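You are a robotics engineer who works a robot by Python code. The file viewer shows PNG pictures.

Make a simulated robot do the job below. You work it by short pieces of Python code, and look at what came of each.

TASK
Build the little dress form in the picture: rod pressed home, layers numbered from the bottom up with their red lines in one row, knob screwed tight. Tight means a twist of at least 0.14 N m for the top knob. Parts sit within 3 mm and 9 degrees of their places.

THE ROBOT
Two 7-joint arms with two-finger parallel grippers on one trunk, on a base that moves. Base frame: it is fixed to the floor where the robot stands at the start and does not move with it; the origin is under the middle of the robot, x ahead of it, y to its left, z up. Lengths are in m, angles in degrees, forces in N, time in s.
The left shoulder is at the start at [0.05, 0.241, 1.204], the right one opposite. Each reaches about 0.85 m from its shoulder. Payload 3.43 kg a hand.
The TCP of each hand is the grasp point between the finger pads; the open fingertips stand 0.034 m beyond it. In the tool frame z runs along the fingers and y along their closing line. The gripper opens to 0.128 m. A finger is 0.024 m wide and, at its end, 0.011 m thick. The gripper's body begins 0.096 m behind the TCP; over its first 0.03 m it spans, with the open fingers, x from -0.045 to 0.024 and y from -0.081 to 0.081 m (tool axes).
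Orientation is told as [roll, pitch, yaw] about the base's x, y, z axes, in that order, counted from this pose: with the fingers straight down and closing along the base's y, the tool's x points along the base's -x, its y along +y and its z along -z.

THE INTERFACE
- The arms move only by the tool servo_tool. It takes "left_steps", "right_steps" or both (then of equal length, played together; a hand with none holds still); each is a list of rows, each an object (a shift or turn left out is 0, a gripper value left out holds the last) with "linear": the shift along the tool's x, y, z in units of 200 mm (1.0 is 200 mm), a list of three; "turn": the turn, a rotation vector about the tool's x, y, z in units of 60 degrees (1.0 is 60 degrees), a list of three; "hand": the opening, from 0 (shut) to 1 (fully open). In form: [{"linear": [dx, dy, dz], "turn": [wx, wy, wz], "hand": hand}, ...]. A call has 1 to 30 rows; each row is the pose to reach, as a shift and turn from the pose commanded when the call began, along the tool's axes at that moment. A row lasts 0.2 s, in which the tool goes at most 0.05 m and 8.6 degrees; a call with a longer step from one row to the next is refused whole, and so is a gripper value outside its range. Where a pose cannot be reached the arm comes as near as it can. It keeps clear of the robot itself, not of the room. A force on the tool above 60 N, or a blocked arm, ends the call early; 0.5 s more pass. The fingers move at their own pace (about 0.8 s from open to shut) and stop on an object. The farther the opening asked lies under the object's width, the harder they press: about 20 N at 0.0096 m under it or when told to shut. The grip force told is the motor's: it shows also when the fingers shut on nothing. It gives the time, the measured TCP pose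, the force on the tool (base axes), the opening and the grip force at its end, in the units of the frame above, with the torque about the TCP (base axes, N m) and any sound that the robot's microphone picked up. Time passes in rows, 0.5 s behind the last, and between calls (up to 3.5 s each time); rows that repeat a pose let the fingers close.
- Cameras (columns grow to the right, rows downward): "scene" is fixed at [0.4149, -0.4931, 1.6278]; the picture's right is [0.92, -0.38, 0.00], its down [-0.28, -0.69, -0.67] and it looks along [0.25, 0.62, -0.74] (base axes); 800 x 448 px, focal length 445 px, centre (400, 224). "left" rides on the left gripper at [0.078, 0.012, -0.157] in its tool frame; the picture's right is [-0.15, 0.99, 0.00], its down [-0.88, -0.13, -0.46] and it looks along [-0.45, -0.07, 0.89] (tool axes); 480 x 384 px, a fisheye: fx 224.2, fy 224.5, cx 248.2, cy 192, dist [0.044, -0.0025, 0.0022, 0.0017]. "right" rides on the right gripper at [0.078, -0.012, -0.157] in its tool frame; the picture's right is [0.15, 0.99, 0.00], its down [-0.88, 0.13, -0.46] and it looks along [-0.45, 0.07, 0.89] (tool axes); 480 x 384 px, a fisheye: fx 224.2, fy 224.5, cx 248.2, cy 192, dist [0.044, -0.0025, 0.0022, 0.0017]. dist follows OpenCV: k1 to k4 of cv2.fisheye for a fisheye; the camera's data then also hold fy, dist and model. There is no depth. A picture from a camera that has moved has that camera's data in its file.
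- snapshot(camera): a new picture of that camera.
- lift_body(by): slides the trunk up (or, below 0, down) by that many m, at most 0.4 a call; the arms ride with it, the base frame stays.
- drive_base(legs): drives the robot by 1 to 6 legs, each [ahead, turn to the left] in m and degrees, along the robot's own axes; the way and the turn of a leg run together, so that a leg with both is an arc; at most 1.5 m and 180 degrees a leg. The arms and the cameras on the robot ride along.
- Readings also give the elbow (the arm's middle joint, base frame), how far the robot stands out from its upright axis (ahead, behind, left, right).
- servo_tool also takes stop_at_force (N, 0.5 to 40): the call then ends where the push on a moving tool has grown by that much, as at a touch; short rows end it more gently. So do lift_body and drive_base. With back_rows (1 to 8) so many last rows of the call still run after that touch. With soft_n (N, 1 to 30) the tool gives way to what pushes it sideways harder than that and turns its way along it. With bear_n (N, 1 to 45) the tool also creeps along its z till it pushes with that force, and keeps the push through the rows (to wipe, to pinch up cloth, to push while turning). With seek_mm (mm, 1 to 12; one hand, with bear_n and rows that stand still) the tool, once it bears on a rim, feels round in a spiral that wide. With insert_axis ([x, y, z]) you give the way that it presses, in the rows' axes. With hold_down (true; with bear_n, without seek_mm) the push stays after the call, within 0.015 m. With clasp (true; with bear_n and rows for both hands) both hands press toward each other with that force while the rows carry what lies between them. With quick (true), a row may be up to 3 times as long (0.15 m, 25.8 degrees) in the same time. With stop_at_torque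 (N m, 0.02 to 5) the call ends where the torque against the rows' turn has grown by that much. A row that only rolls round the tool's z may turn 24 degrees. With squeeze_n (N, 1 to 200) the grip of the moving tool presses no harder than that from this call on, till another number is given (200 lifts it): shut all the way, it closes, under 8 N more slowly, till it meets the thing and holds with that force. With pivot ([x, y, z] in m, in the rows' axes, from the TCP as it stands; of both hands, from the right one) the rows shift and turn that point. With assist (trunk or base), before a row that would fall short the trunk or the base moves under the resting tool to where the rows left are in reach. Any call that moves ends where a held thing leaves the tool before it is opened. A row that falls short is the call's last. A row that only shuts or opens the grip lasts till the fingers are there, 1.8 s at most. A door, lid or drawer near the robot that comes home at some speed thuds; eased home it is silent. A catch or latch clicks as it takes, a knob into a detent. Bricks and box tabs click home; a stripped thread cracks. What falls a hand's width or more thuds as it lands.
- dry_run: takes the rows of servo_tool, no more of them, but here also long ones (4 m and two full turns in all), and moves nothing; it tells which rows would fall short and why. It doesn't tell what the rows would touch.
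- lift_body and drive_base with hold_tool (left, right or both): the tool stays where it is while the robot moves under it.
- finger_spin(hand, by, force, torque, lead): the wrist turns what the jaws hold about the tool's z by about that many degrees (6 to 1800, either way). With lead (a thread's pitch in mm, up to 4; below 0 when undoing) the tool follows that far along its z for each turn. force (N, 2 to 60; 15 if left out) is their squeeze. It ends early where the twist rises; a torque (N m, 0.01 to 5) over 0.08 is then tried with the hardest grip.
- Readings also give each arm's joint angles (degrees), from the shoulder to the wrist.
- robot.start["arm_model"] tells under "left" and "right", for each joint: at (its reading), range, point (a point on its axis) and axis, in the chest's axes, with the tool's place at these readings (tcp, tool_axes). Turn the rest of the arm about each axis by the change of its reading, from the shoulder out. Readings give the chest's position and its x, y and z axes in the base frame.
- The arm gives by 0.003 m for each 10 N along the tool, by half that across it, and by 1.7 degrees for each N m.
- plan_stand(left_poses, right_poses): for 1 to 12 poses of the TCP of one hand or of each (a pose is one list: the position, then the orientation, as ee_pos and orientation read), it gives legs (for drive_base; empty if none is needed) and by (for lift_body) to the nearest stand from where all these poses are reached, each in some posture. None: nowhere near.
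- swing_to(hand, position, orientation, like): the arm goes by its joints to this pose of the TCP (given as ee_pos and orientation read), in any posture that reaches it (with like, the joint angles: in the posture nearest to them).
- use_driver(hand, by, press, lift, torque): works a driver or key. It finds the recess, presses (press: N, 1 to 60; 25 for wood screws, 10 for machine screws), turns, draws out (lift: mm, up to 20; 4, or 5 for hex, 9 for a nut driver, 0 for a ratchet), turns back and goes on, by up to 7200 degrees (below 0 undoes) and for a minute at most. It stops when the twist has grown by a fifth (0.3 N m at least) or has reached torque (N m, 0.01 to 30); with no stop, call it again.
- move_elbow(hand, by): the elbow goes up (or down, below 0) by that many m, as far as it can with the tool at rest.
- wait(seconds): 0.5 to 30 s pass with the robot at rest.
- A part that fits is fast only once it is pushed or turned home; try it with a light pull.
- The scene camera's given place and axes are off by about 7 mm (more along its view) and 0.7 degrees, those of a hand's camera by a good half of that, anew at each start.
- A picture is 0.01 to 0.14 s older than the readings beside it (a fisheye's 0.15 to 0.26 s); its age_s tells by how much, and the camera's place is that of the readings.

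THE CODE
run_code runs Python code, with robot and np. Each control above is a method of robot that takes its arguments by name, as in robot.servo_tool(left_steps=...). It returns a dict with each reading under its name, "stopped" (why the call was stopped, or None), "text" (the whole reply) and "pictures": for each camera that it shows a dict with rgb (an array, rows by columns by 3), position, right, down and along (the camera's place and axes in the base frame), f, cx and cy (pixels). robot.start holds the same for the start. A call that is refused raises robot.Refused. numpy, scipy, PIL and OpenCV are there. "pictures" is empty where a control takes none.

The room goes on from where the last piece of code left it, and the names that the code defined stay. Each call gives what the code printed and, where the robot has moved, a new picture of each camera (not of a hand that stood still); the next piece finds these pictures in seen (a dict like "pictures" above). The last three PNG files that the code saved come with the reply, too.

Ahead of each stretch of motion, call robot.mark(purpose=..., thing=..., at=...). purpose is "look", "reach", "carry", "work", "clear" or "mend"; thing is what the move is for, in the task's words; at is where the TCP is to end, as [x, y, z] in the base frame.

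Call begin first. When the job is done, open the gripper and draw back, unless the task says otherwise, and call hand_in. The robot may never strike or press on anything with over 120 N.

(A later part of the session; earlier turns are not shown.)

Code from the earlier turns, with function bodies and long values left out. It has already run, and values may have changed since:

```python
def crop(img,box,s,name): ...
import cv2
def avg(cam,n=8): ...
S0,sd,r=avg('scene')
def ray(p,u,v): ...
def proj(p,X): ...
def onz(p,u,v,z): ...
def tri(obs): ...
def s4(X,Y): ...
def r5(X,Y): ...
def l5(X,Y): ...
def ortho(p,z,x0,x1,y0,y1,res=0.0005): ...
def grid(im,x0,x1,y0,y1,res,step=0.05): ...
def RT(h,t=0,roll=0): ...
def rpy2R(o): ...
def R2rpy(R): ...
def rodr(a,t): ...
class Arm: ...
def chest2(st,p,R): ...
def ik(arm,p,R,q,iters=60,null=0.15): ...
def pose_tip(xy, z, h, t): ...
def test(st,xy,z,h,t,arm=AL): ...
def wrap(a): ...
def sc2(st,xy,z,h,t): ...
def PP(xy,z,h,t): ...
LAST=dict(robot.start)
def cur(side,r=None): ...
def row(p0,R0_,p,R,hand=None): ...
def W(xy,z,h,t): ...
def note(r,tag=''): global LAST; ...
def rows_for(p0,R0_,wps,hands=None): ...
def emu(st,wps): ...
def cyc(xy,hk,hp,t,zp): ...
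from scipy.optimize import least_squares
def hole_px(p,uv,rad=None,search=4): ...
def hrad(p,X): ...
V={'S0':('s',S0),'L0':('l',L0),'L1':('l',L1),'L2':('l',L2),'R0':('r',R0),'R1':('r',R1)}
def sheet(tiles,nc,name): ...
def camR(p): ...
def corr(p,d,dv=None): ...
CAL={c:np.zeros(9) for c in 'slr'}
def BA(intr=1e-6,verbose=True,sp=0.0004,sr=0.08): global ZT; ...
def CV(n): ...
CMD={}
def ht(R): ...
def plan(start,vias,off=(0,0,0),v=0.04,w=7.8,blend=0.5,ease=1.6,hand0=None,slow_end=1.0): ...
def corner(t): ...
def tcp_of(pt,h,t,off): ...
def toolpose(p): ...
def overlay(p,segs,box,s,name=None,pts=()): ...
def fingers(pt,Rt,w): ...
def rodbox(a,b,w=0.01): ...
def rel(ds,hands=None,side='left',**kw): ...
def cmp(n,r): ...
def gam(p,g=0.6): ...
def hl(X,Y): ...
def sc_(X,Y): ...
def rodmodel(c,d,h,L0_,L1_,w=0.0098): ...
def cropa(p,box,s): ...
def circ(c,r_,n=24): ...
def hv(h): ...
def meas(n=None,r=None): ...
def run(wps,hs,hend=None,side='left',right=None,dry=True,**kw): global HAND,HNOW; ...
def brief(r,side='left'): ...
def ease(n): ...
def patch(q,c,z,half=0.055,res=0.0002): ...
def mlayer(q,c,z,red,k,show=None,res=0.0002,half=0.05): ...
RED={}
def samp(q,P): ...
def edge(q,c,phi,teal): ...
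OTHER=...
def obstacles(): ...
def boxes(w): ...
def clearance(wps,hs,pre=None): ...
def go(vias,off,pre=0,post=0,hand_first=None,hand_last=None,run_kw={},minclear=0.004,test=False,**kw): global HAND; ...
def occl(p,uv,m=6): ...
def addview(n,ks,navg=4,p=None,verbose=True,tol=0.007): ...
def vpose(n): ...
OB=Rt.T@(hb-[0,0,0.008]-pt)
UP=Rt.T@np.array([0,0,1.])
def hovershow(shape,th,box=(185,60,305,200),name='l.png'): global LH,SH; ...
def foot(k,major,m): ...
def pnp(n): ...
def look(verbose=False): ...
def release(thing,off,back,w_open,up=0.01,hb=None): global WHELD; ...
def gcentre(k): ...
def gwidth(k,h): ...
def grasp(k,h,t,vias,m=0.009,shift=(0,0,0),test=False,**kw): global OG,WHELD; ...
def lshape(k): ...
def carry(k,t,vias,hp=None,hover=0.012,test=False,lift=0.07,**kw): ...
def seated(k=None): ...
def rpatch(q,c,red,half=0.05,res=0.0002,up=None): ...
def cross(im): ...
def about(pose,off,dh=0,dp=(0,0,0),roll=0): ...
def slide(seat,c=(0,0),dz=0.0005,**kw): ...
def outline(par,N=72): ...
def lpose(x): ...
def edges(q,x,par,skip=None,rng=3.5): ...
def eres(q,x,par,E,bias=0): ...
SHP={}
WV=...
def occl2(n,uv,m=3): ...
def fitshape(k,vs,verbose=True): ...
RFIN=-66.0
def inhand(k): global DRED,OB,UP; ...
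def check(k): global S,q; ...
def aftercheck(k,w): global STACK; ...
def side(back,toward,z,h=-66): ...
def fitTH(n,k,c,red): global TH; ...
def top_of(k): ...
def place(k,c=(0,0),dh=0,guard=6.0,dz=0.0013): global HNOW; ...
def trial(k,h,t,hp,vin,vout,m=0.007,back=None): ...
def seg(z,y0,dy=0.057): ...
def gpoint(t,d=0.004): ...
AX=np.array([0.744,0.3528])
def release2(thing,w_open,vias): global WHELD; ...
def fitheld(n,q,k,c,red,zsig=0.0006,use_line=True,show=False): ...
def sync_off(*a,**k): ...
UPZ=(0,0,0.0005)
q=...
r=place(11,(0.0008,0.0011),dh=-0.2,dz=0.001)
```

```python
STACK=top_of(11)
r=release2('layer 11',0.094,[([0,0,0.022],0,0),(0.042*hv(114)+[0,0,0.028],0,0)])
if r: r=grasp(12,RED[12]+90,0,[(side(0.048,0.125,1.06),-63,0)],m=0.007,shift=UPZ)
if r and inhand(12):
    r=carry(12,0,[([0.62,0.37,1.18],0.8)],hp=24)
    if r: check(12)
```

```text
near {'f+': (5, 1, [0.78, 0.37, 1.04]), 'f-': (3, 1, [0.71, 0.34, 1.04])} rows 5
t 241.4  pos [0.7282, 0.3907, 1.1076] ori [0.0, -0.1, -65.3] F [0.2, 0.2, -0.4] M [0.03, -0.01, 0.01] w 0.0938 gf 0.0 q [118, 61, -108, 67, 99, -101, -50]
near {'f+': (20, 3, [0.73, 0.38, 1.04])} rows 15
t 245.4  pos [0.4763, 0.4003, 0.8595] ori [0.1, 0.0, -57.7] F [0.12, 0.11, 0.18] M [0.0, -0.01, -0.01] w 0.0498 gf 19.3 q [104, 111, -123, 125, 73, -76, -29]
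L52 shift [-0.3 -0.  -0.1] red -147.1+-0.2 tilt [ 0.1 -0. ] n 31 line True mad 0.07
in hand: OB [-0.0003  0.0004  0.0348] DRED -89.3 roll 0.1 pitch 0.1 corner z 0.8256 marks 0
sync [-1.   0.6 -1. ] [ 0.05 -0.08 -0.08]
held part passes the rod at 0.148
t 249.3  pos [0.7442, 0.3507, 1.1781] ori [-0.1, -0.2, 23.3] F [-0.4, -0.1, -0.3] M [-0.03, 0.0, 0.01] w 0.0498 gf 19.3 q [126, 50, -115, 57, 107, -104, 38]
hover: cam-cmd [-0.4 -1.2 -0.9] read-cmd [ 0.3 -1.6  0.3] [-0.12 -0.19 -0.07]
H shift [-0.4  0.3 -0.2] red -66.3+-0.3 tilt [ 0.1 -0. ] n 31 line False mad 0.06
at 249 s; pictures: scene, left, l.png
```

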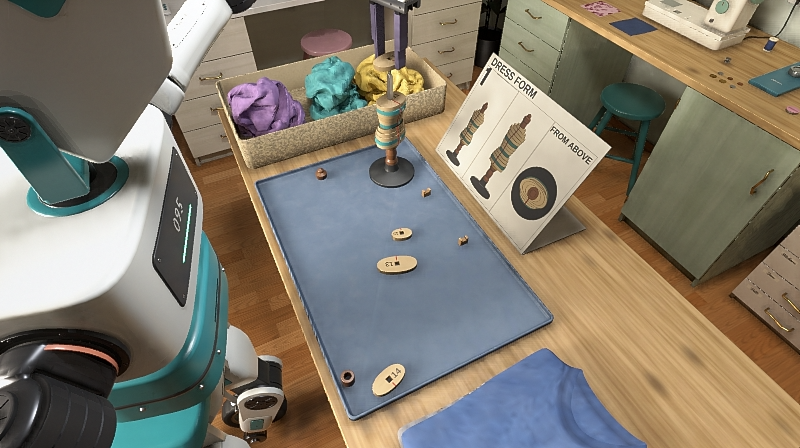

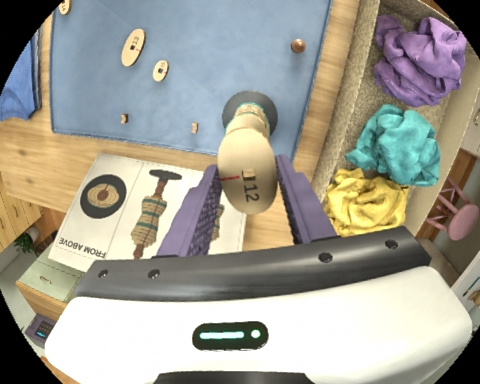

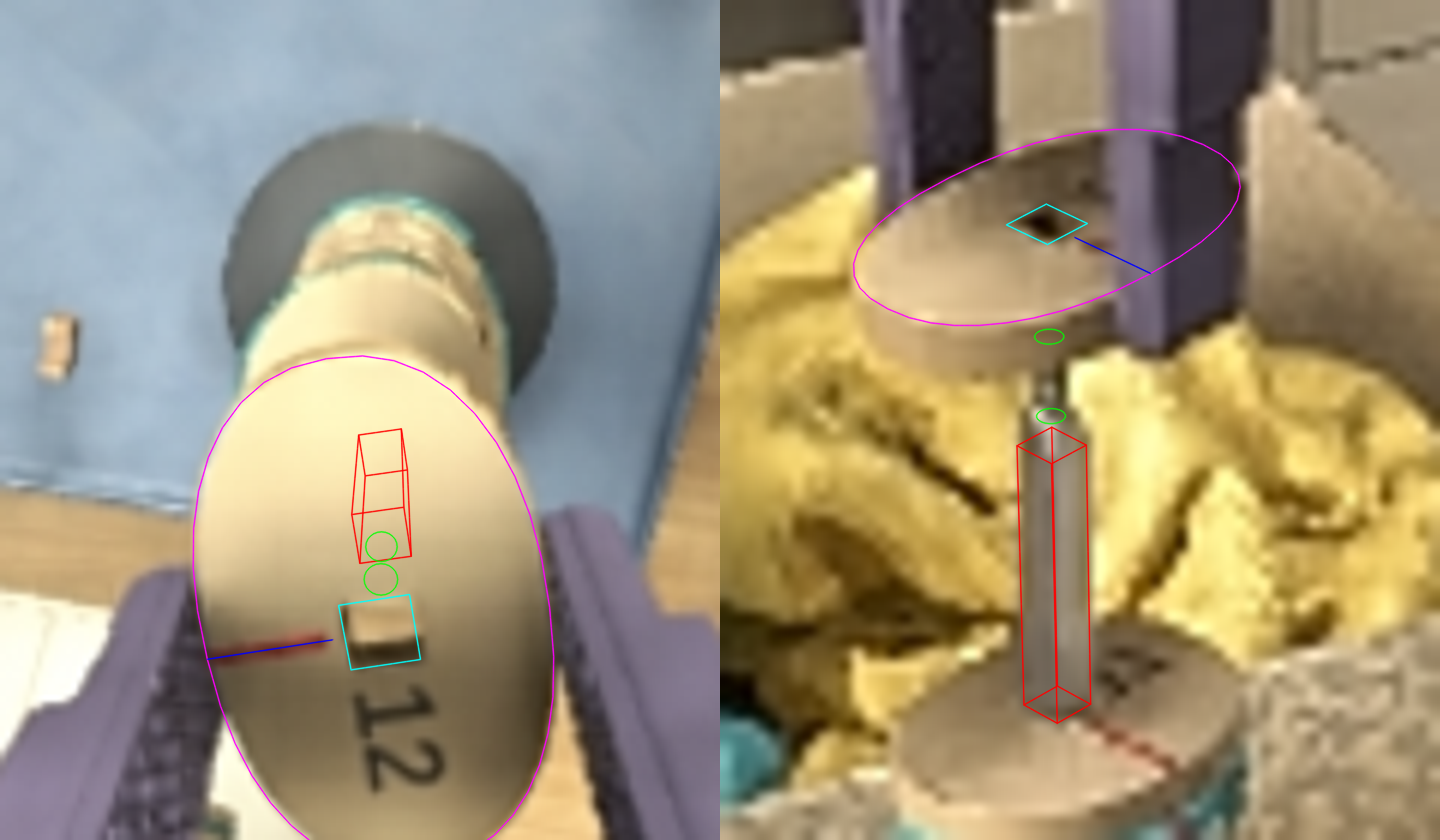

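```python
r=place(12,(0.0003,0.0003),dh=0.3,dz=0.001)
n=seated()
```

```text
t 251.8  pos [0.7443, 0.3524, 1.1305] ori [-0.1, 0.0, 23.8] F [0.1, -0.2, -0.1] M [-0.01, 0.0, 0.01] w 0.0498 gf 19.5 q [122, 54, -115, 64, 105, -99, 41]
t 253.3  pos [0.7453, 0.352, 1.0903] ori [-0.1, 0.0, 23.8] F [-0.35, 0.43, -0.24] M [0.02, -0.01, -0.02] w 0.0498 gf 19.7 q [120, 56, -118, 68, 106, -94, 42]
bottom read [0.7455 0.3524 1.0555] cmd [0.7443 0.3531 1.0545] vision [0.7446 0.3524 1.0547] marks 2
at 253 s; pictures: scene, left, l.png
```

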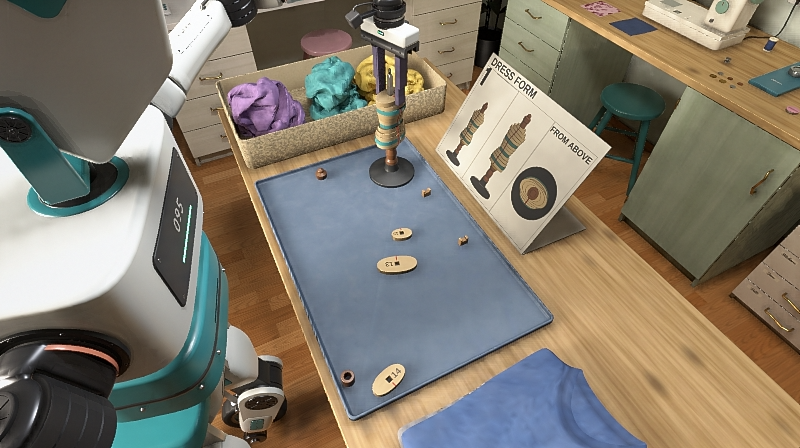

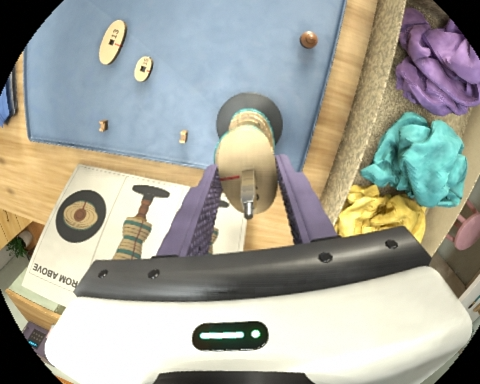

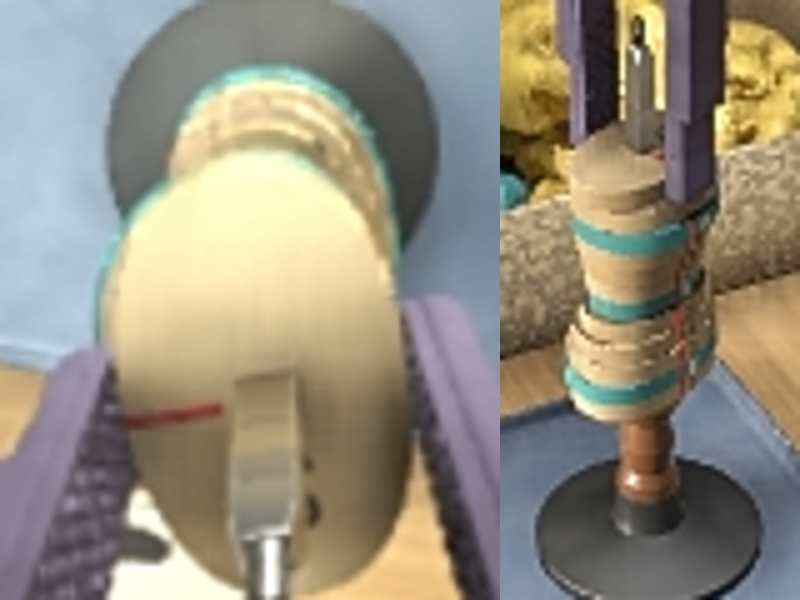

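```python
STACK=top_of(12)
r=release2('layer 12',0.070,[([0,0,0.022],0,0),(0.06*hv(-156)+[0,0,0.025],0,0)]); aftercheck(12,0.070)
if r: r=grasp(13,RED[13]-90,0,[([0.64,0.22,1.04],10,0)],m=0.007,shift=UPZ)
if r and inhand(13):
    r=carry(13,0,[([0.69,0.22,1.18],0.85)],hp=-156)
    if r: check(13)
```

```text
near {'f+': (2, 1, [0.73, 0.38, 1.06]), 'f-': (3, 1, [0.76, 0.33, 1.06])} rows 6
t 255.3  pos [0.6893, 0.3267, 1.114] ori [-0.1, -0.3, 23.9] F [0.9, 0.3, -0.1] M [0.02, 0.01, -0.02] w 0.0698 gf 0.0 q [126, 63, -115, 85, 104, -98, 53]
layer 12 on the stack [  0.741    0.3511   1.068  -65.5956   0.09    -0.0471] 39
t 259.4  pos [0.6359, 0.0541, 0.8615] ori [0.0, 0.2, -15.0] F [0.2, 0.3, 0.15] M [0.0, -0.01, 0.02] w 0.0431 gf 20.4 q [95, 30, -119, 96, 91, -63, 59]
L55 shift [-0.4 -0.2 -0.4] red 74.8+-0.2 tilt [0.2 0.1] n 31 line True mad 0.06
in hand: OB [0.0003 0.0014 0.0347] DRED 89.7 roll 0.2 pitch 0.1 corner z 0.8252 marks 2
sync [-0.1  0.8  1. ] [ 0.05  0.19 -0.16]
held part passes the rod at 0.168
near {'f+': (17, 24, [0.74, 0.35, 1.13]), 'f-': (20, 24, [0.74, 0.35, 1.13])} rows 24
t 264.7  pos [0.7415, 0.3525, 1.1793] ori [0.0, 0.0, -155.5] F [-0.6, 0.4, -0.9] M [0.01, 0.02, -0.02] w 0.0431 gf 19.9 q [121, 52, -104, 58, 100, -108, -139]
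hover: cam-cmd [-2.8  0.2 -0. ] read-cmd [-1.7 -1.4  1.6] [-0.1   0.21  0.15]
H shift [-0.3 -0.1  0.2] red -65.8+-0.2 tilt [-0.   0.1] n 31 line False mad 0.07
at 265 s; pictures: scene, left, l.png
```

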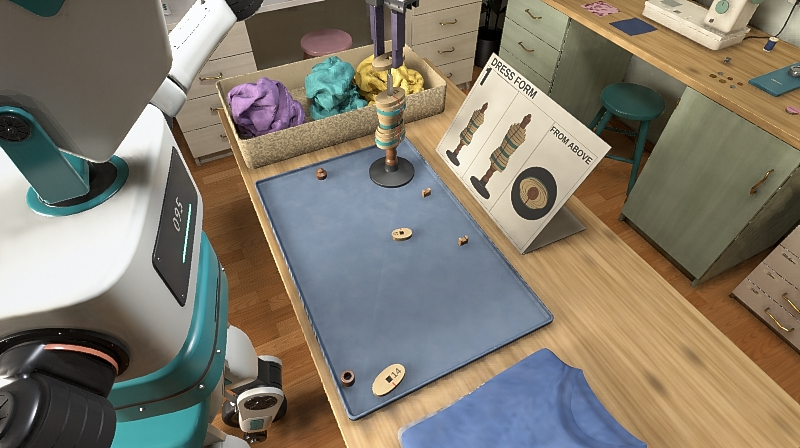

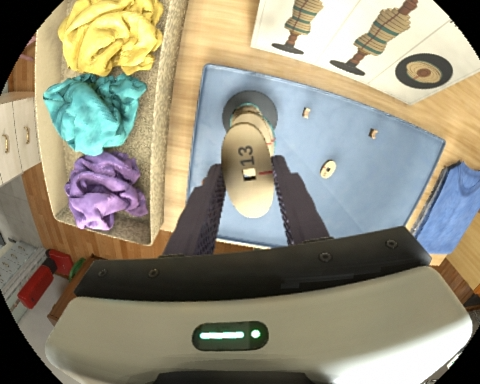

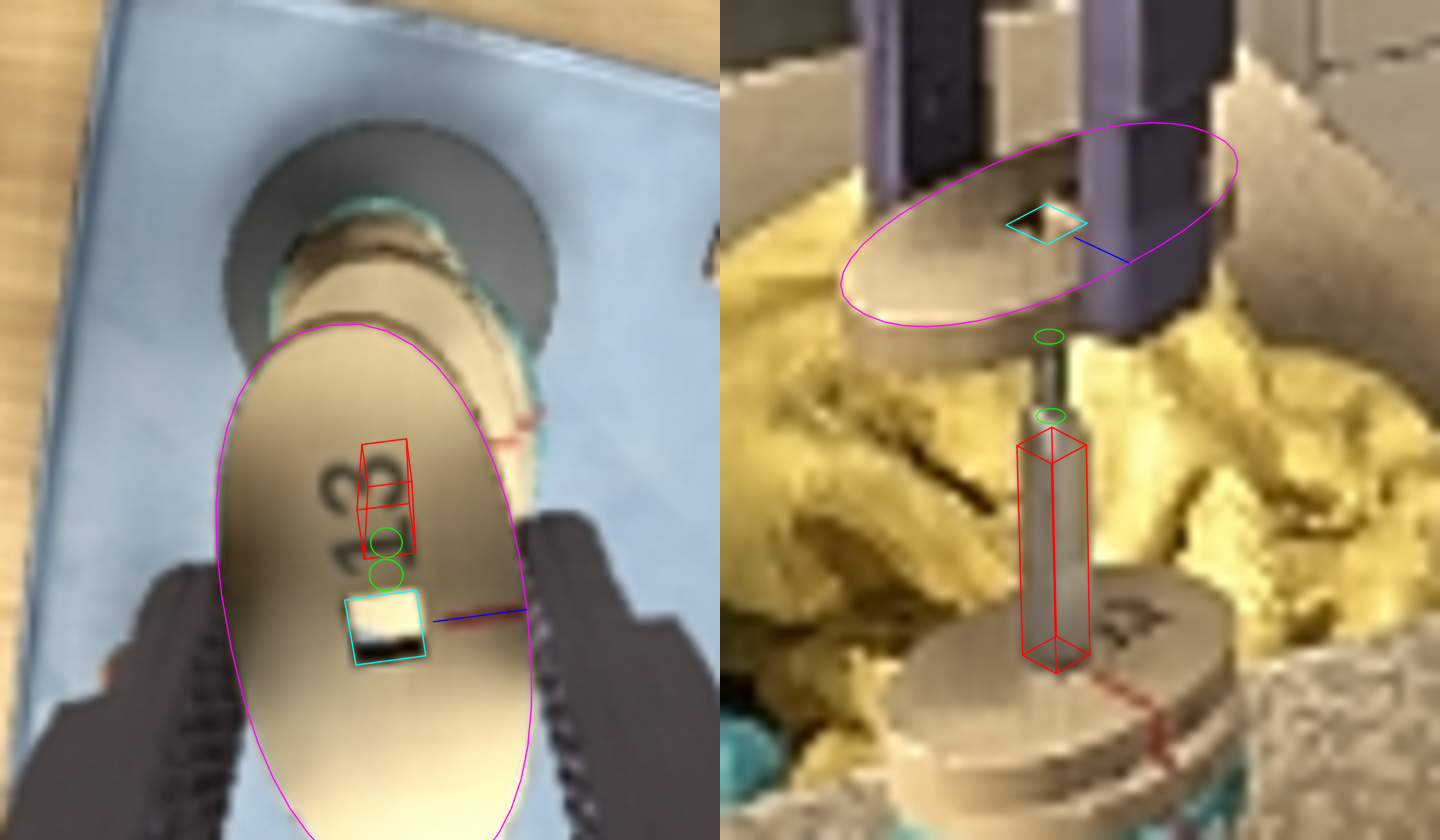

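```python
r=place(13,(0.0008,0.0002),dh=0,dz=0.0002)
n=seated()
```

```text
t 268.4  pos [0.7436, 0.3529, 1.0992] ori [0.1, 0.0, -155.5] F [-1.55, -0.76, 1.83] M [-0.07, 0.02, -0.02] w 0.0431 gf 19.7 q [113, 57, -105, 67, 99, -99, -136]
bottom read [0.7445 0.3517 1.0645] cmd [0.7448 0.353  1.0647] vision [0.7446 0.3521 1.0646] marks 1
at 268 s; pictures: scene, left, l.png
```

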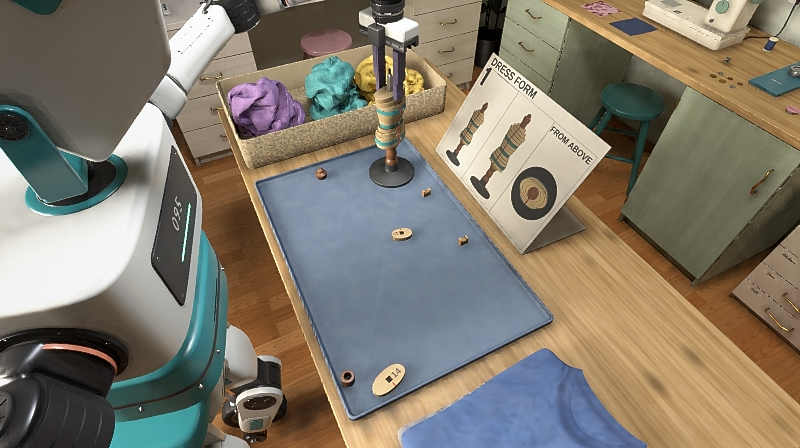

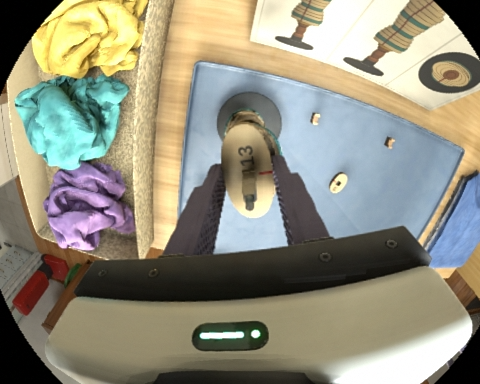

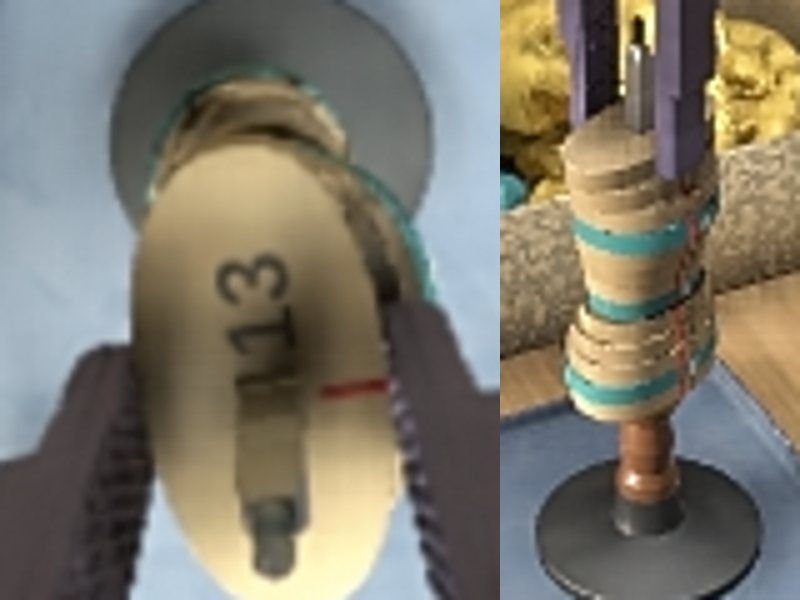

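```python
STACK=top_of(13)
r=release2('layer 13',0.062,[([0,0,0.022],0,0),(0.06*hv(-156)+[0,0,0.025],0,0)])
if r: r=grasp(14,RED[14],0,[([0.62,0.18,1.05],-135,0)],m=0.004,shift=np.array(UPZ)+0.001*hv(112))
if r and inhand(14):
    r=carry(14,0,[([0.68,0.21,1.18],0.85)],hp=-66)
    if r: check(14)
```

```text
near {'f+': (-3, 1, [0.76, 0.33, 1.07]), 'f-': (0, 1, [0.73, 0.38, 1.07])} rows 6
t 270.5  pos [0.6886, 0.33, 1.1241] ori [0.1, 0.0, -155.4] F [-0.3, 0.3, 0.1] M [0.02, -0.03, 0.01] w 0.0619 gf 0.1 q [120, 64, -105, 84, 101, -103, -125]
t 276.1  pos [0.5196, -0.1835, 0.86] ori [0.1, 0.0, -68.2] F [0.18, -0.06, -0.59] M [0.01, 0.0, 0.02] w 0.0709 gf 20.5 q [93, -10, -115, 79, 98, -64, 28]
L57 shift [-0.9 -0.6 -0.9] red -68.6+-0.2 tilt [0.1 0. ] n 38 line False mad 0.06
in hand: OB [-0.002   0.0003  0.0355] DRED -0.4 roll 0.0 pitch 0.1 corner z 0.8255 marks 0
sync [-1.  -1.2 -0.5] [ 0.04 -0.09 -0.07]
held part passes the rod at 0.223
t 280.8  pos [0.7418, 0.3552, 1.1789] ori [0.1, -0.3, -65.3] F [-0.7, 0.4, -1.5] M [0.01, 0.03, 0.01] w 0.0709 gf 20.0 q [123, 52, -109, 58, 103, -106, -49]
hover: cam-cmd [-2.   0.1 -0.5] read-cmd [-1.1  0.7  0.4] [-0.22 -0.12  0.12]
H shift [ 0.1 -0.3 -0.4] red -65.6+-0.2 tilt [0.1 0.1] n 36 line False mad 0.07
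at 281 s; pictures: scene, left, l.png
```

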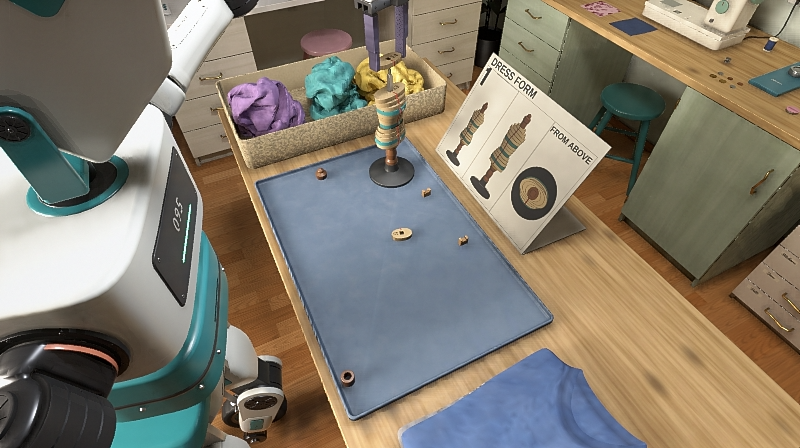

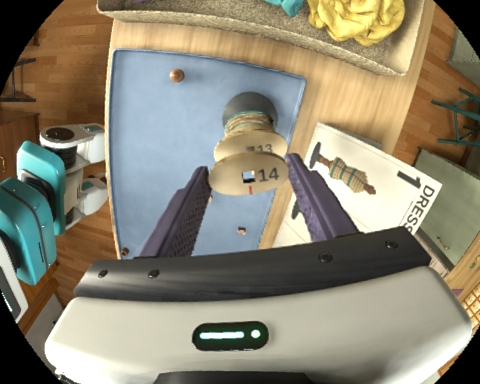

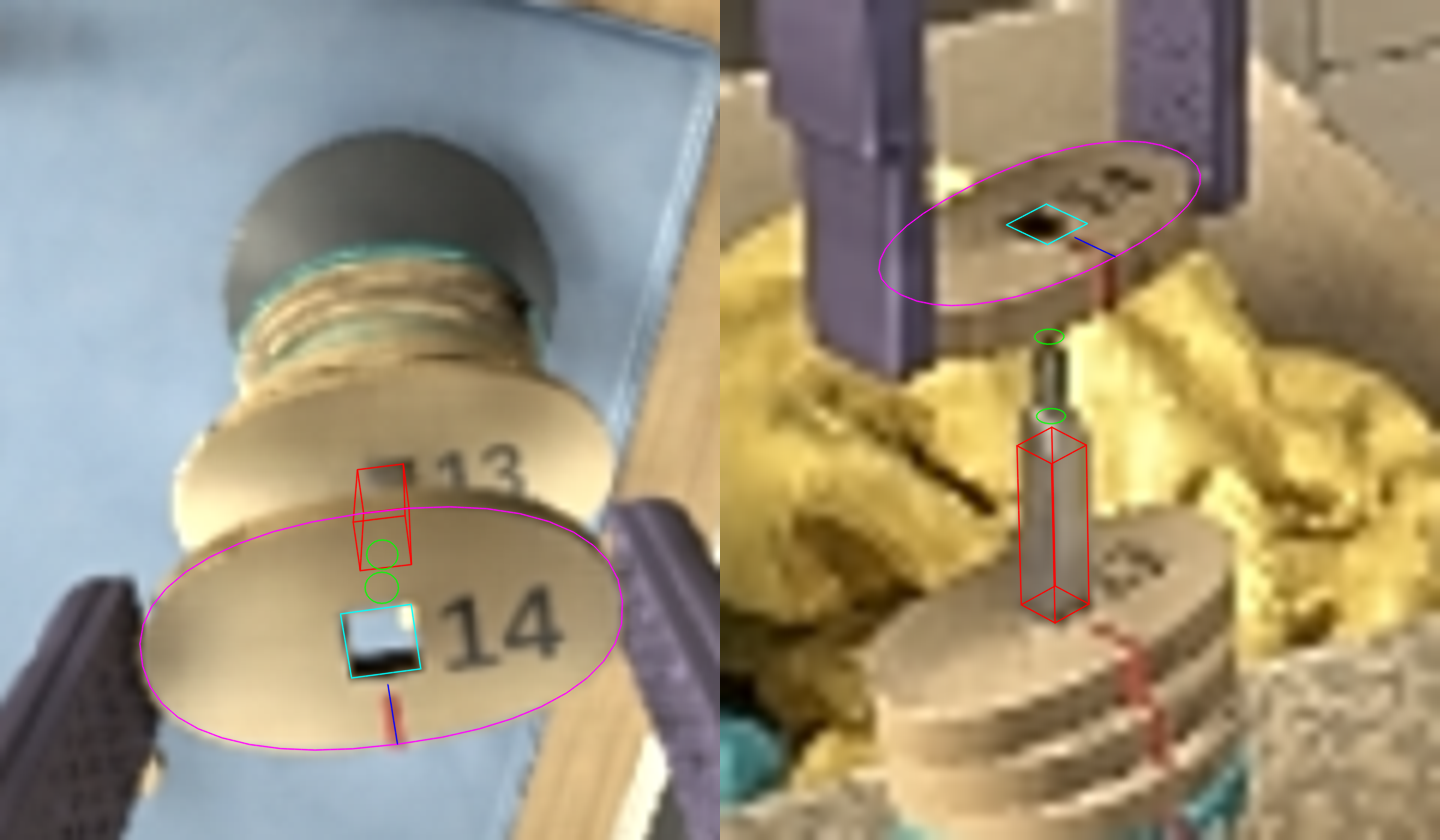

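```python
r=place(14,(0.0013,0.0004),dh=-0.3,dz=0.0003)
n=seated()
```

```text
t 284.1  pos [0.7427, 0.3544, 1.1113] ori [0.1, -0.3, -65.9] F [-0.35, -0.16, 0.12] M [0.04, -0.01, -0.03] w 0.0709 gf 20.5 q [117, 56, -109, 66, 101, -99, -47]
bottom read [0.7439 0.3525 1.0758] cmd [0.7453 0.3532 1.0758] vision [0.7441 0.3524 1.0754] marks 0
at 284 s; pictures: scene, left, l.png
```

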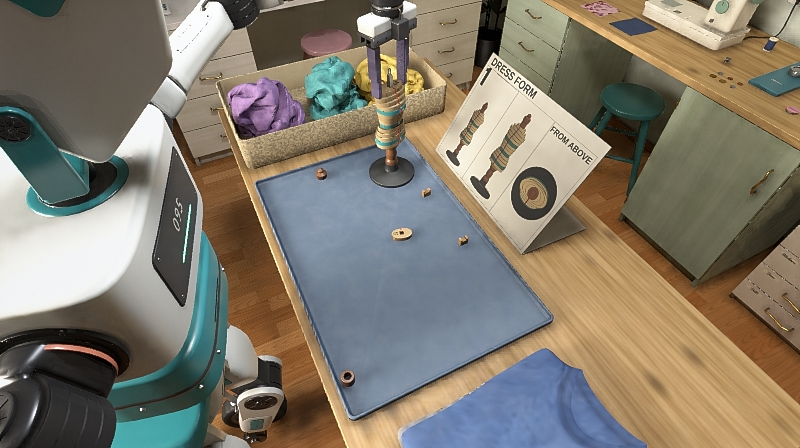

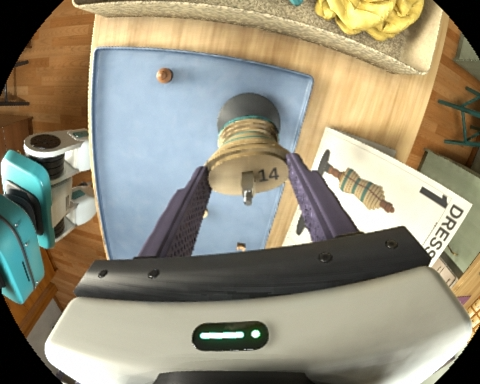

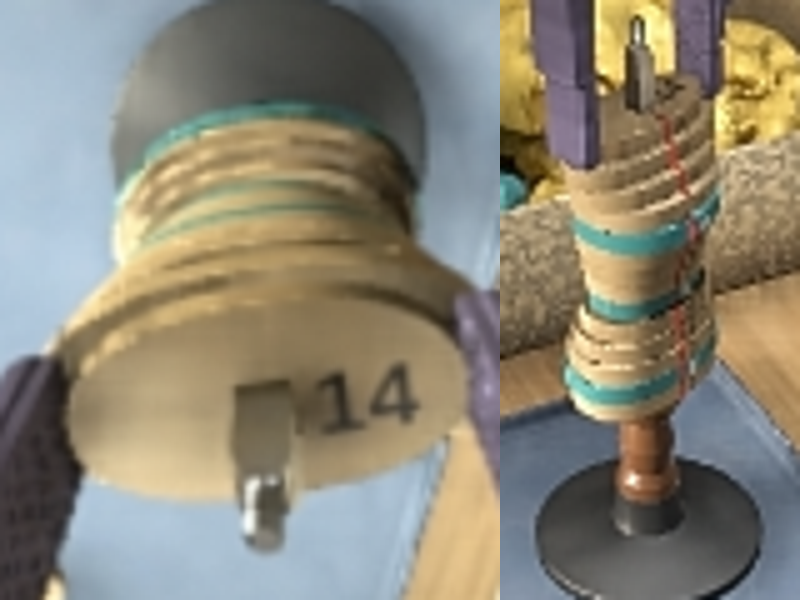

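```python
STACK=top_of(14); p0,R_=CMD['left']; CMD['left']=(p0+[-0.001,-0.0004,0],R_)
r=release2('layer 14',0.090,[([0,0,0.022],0,0),(0.05*hv(-66)+[0,0,0.028],0,0)])
if r: r=grasp(15,RED[15]-90,0,[([0.72,0.2,1.06],-45,0)],m=0.008,shift=UPZ)
if r and inhand(15):
    r=carry(15,0,[([0.705,0.24,1.18],0.85)],hp=-156)
    if r: check(15)
```

```text
near {'f+': (2, 1, [0.78, 0.37, 1.08]), 'f-': (2, 1, [0.71, 0.34, 1.08])} rows 6
t 286.1  pos [0.7643, 0.3082, 1.1389] ori [0.0, -0.2, -65.9] F [0.4, 0.4, 0.2] M [-0.01, -0.02, 0.02] w 0.0897 gf 0.0 q [118, 47, -109, 59, 105, -101, -45]
t 290.2  pos [0.6823, 0.132, 0.8601] ori [0.0, -0.1, -12.2] F [0.54, -0.29, -0.22] M [0.03, 0.0, 0.01] w 0.0291 gf 19.8 q [95, 40, -119, 91, 94, -64, 46]
L59 shift [-0.4  0.9 -0.4] red 77.6+-0.6 tilt [0.1 0. ] n 23 line True mad 0.06
in hand: OB [0.0015 0.0014 0.0353] DRED 89.9 roll 0.1 pitch 0.0 corner z 0.8258 marks 0
sync [ 1.7 -0.4 -0.4] [-0.02 -0.1   0.2 ]
held part passes the rod at 0.135
near {'f+': (12, 24, [0.74, 0.35, 1.13]), 'f-': (14, 24, [0.74, 0.35, 1.13])} rows 24
t 295.4  pos [0.7422, 0.3562, 1.1792] ori [-0.3, 0.1, -155.6] F [0.2, 0.4, -0.6] M [-0.02, -0.02, 0.0] w 0.0291 gf 19.6 q [120, 52, -102, 58, 99, -109, -140]
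hover: cam-cmd [ 0.6  1.3 -0.5] read-cmd [0.1 2.8 0.9] [0.28 0.11 0.34]
H shift [ 0.4 -0.2  0.1] red -67.9+-0.6 tilt [ 0.  -0.2] n 23 line True mad 0.06
at 295 s; pictures: scene, left, l.png
```

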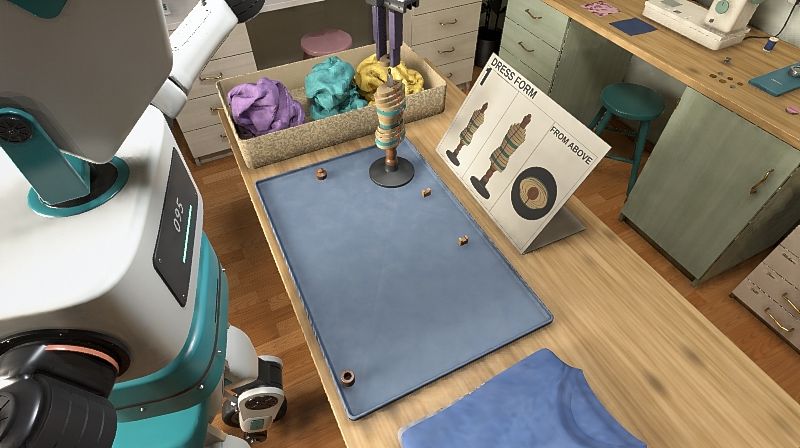

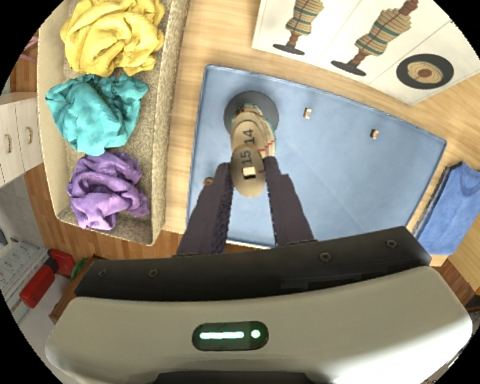

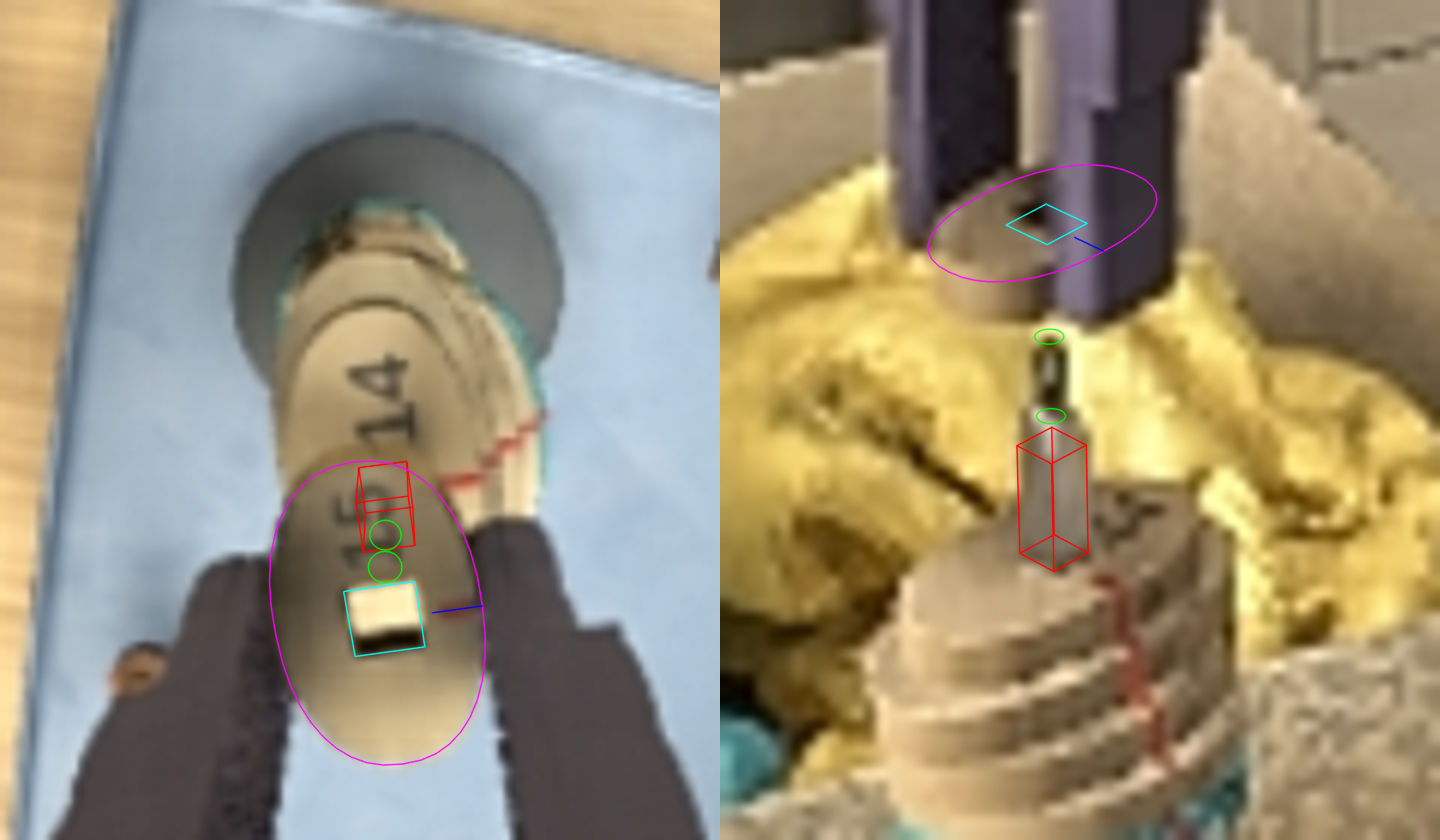

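```python
def fit_below(q,k,z,hide=None,show=True):
    V['H']=('l',LH); WV['H']=LAST['left_width']; x=np.r_[AX,z,RFIN,0,0]; x0=x.copy()
    for it in range(4):
        E=[e for e in edges(q,x,SHP[k],lambda u:occl2('H',u) or (hide is not None and cv2.pointPolygonTest(hide,(float(u[0]),float(u[1])),True)>-4),rng=3 if it<2 else 1.6)]
        s=least_squares(lambda d:np.r_[eres(q,np.r_[d[:2],z,d[2],0,0],SHP[k],E)/0.2,(d[2]-RFIN)/1],x[[0,1,3]],loss='cauchy',x_scale='jac'); x[[0,1,3]]=s.x
    del V['H']; print('layer below seen at',np.round((x[:2]-AX)*1000,1),'red %.1f'%x[3],len(E)); return x
pc,Rc=CMD['left']; hide=cv2.convexHull(proj(q,np.array(lshape(15)(pc+Rc@OB,Rc@UP)[0][0])).astype(np.float32))
x=fit_below(q,14,top_of(14),hide)
def lm(k,c,red):
    c,Rl=lpose(np.r_[c,red,0,0]); o=outline(SHP[k]); o=np.vstack([o,o[:1]]); return [(c+np.c_[o,0*o[:,0]]@Rl.T,(255,0,0)),([c+0.008*Rl[:,0],c+SHP[k][0]*Rl[:,0]],(0,0,255))]
overlay(q,lm(14,np.r_[AX,top_of(14)],RFIN)+lm(13,np.r_[AX,top_of(13)],RFIN),(215,100,285,170),12,'l.png');
```

```text
layer below seen at [4.2 1.7] red -65.8 8
at 295 s; pictures: l.png
```

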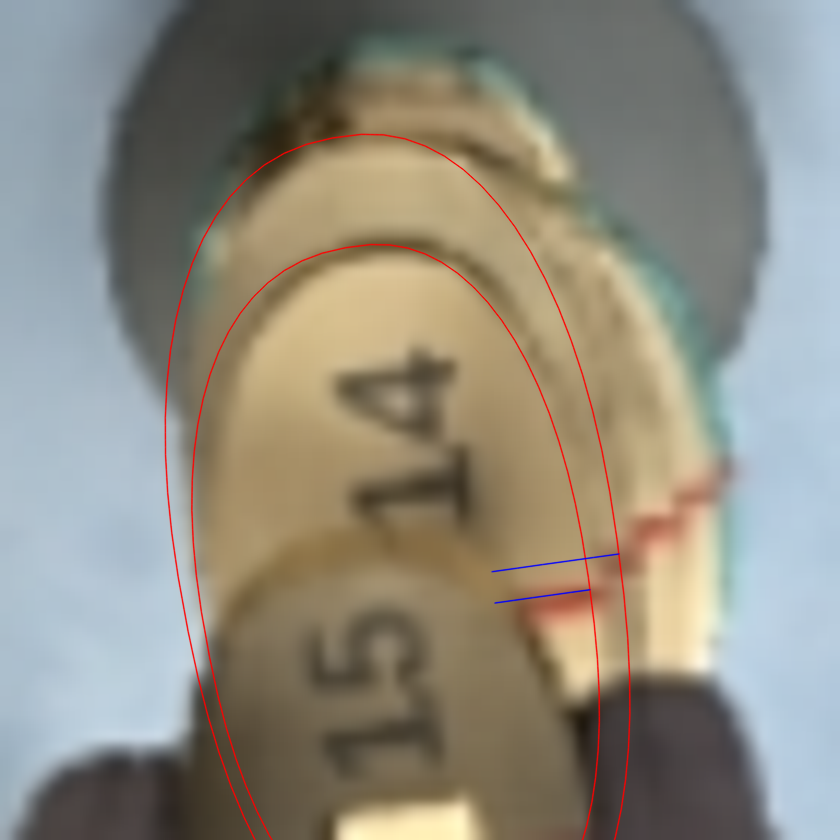

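```python
r=place(15,(-0.0006,-0.0014),dh=0.8,dz=0.0002)
n=seated()
```

```text
t 298.4  pos [0.7415, 0.3527, 1.1232] ori [0.1, -0.2, -155.3] F [0.23, 0.08, 0.24] M [0.0, 0.0, -0.01] w 0.0291 gf 20.0 q [114, 56, -102, 66, 99, -103, -136]
bottom read [0.7433 0.352  1.0879] cmd [0.7434 0.3514 1.0867] vision [0.7433 0.3517 1.0869] marks 0
at 298 s; pictures: scene, left, l.png
```

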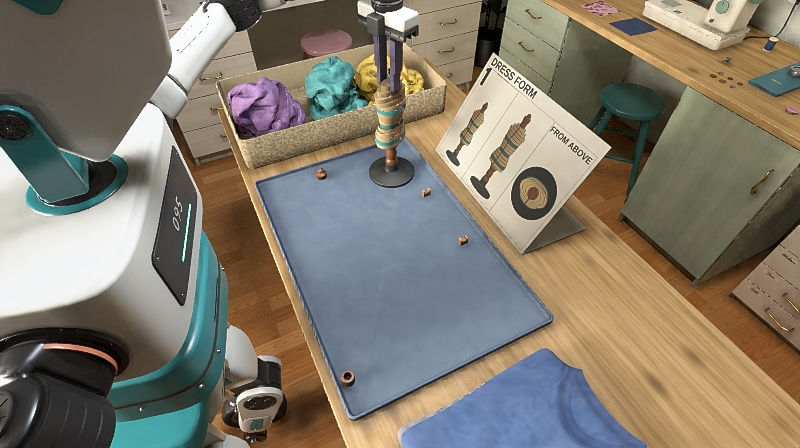

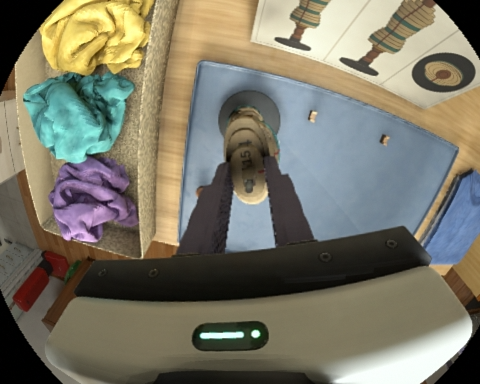

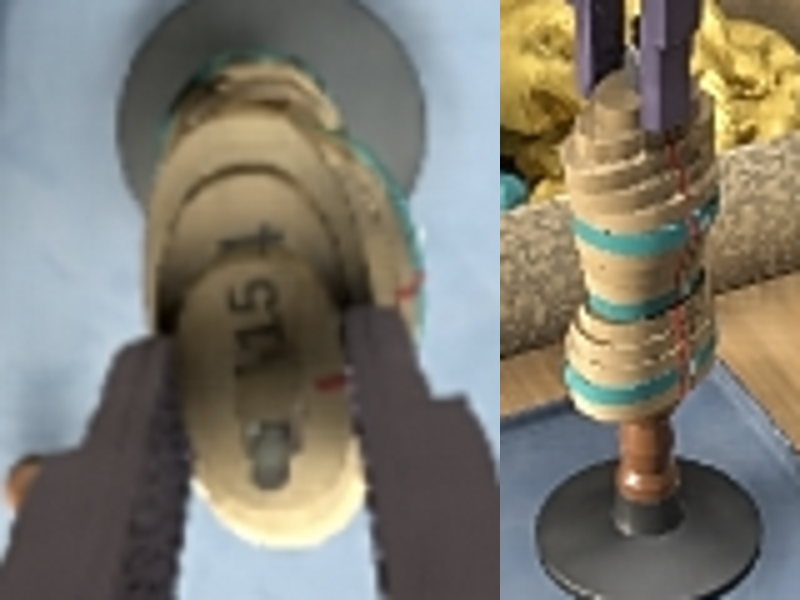

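```python
p0,R_=CMD['left']; CMD['left']=(p0+[0.0004,0.0009,0],R_); STACK=top_of(15)
S=corr(S0,CAL['s']); NK=np.array([0.4516,-0.152,0.844]); KN=np.array([0.5652,0.4092,0.824])
def around(q,X,half,s,m):
    uv=proj(q,X); b=(int(uv[0])-half,int(uv[1])-half,int(uv[0])+half,int(uv[1])+half); return overlay(q,m,b,s)
m=[(circ(NK,0.012),(255,0,0)),(circ(NK,0.007),(255,0,0)),(circ([*NK[:2],0.824],0.012),(0,255,0))]
r1=[around(CV(n),NK-[0,0,0.01],22,8,m) for n in ('L10','L57','L47','L39')]+[around(S,NK-[0,0,0.01],11,16,m)]
m=[(circ(KN,0.012),(0,255,0)),(circ(KN+[0,0,0.012],0.015),(255,0,0)),(circ(KN+[0,0,0.024],0.008),(0,255,255)),(circ(KN+[0,0,0.033],0.001),(255,255,0))]
r2=[around(CV(n),KN+[0,0,0.015],22,8,m) for n in ('L15','L36','L52','L37')]+[around(S,KN+[0,0,0.015],11,16,m)]
sheet(r1+r2,5,'t.png')
```

```text
at 298 s; pictures: t.png
```

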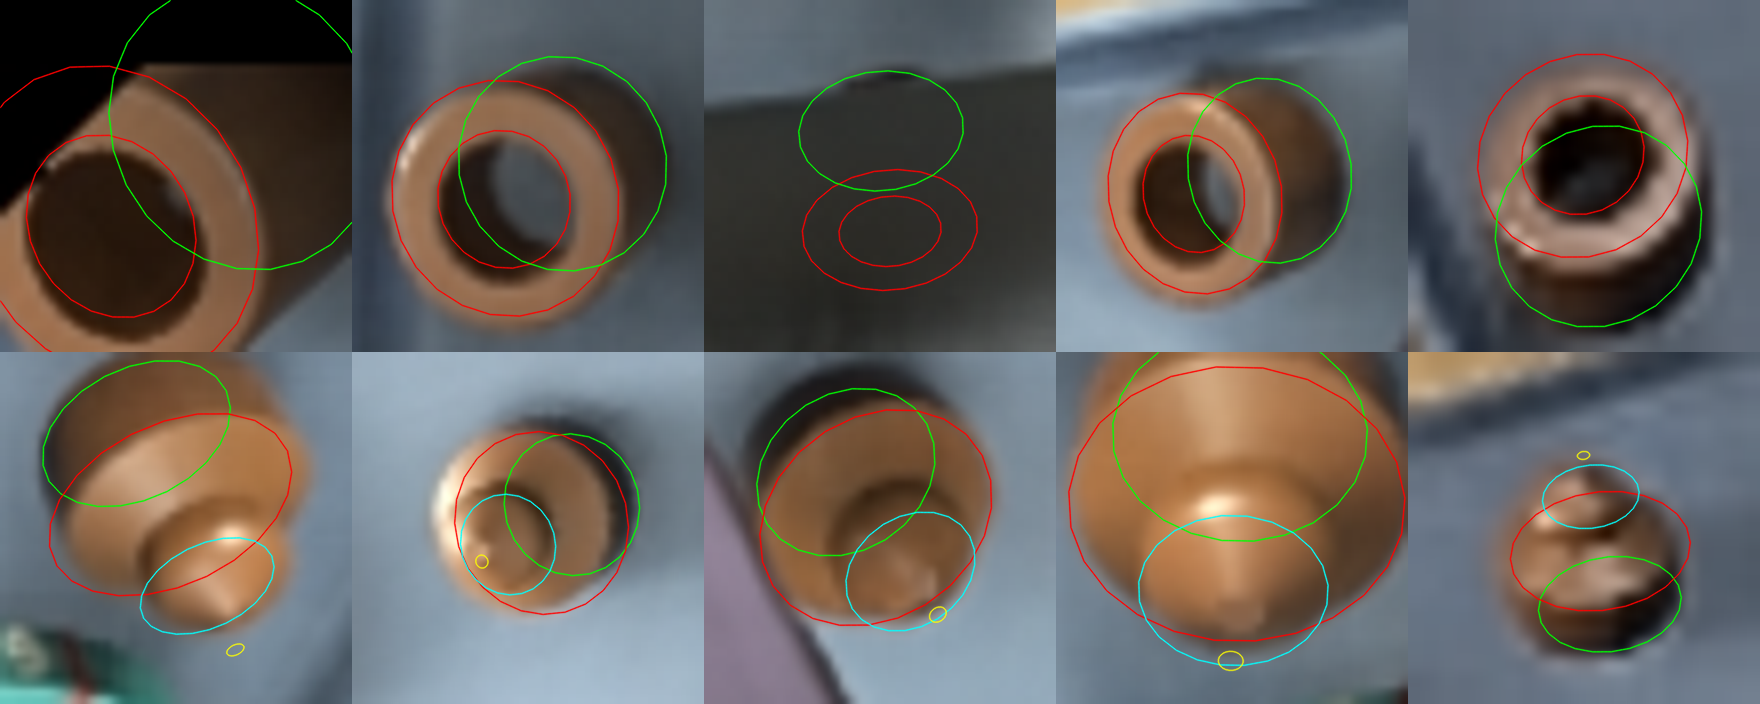

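```python
NK=np.array([0.4522,-0.1528,0.844]); del OTHER['neck']
r=release2('layer 15',0.050,[([0,0,0.022],0,0),(0.045*hv(-156)+[0,0,0.03],0,0)])
OG=gpoint(0); g=np.array([*NK[:2],0.831]); hd=0.042/0.128
robot.mark(purpose='reach',thing='neck',at=tcp_of(g,2,0,OG))
r=go([([0.58,0.13,1.04],-105,0,hd),(g+[0,0,0.06],2,0,hd),(g,2,0,hd)],OG,post=2,hand_last=0,slow_end=1.8)
if r:
    WHELD=r['left_width']; n=look(); q=CV(n); pt,Rt=vpose(n); print(pt+Rt@OG)
    c=np.array([*(pt+Rt@OG)[:2],0.844]); c[0]=NK[0]
    overlay(q,[(circ(c,0.012),(255,0,0)),(circ(c,0.007),(255,0,0)),(circ([*c[:2],0.824],0.012),(0,255,0))],(220,145,280,205),12,'l.png')
```

```text
near {'f+': (-3, 1, [0.75, 0.32, 1.09]), 'f-': (-3, 1, [0.74, 0.38, 1.09]), 'F+': (17, 1, [0.74, 0.35, 1.13]), 'F-': (19, 1, [0.74, 0.35, 1.13])} rows 5
t 300.3  pos [0.7014, 0.3345, 1.1516] ori [-0.1, -0.1, -155.2] F [-0.4, -1.0, -0.5] M [0.01, 0.01, 0.01] w 0.0499 gf 0.0 q [118, 61, -99, 77, 100, -107, -128]
t 306.8  pos [0.4535, -0.1527, 0.8654] ori [0.1, 0.2, 2.1] F [-0.05, -0.09, 0.28] M [0.02, 0.0, -0.02] w 0.024 gf 20.3 q [100, -9, -119, 96, 98, -57, 113]
[ 0.4531 -0.1531  0.8314]
at 307 s; pictures: scene, left, l.png
```

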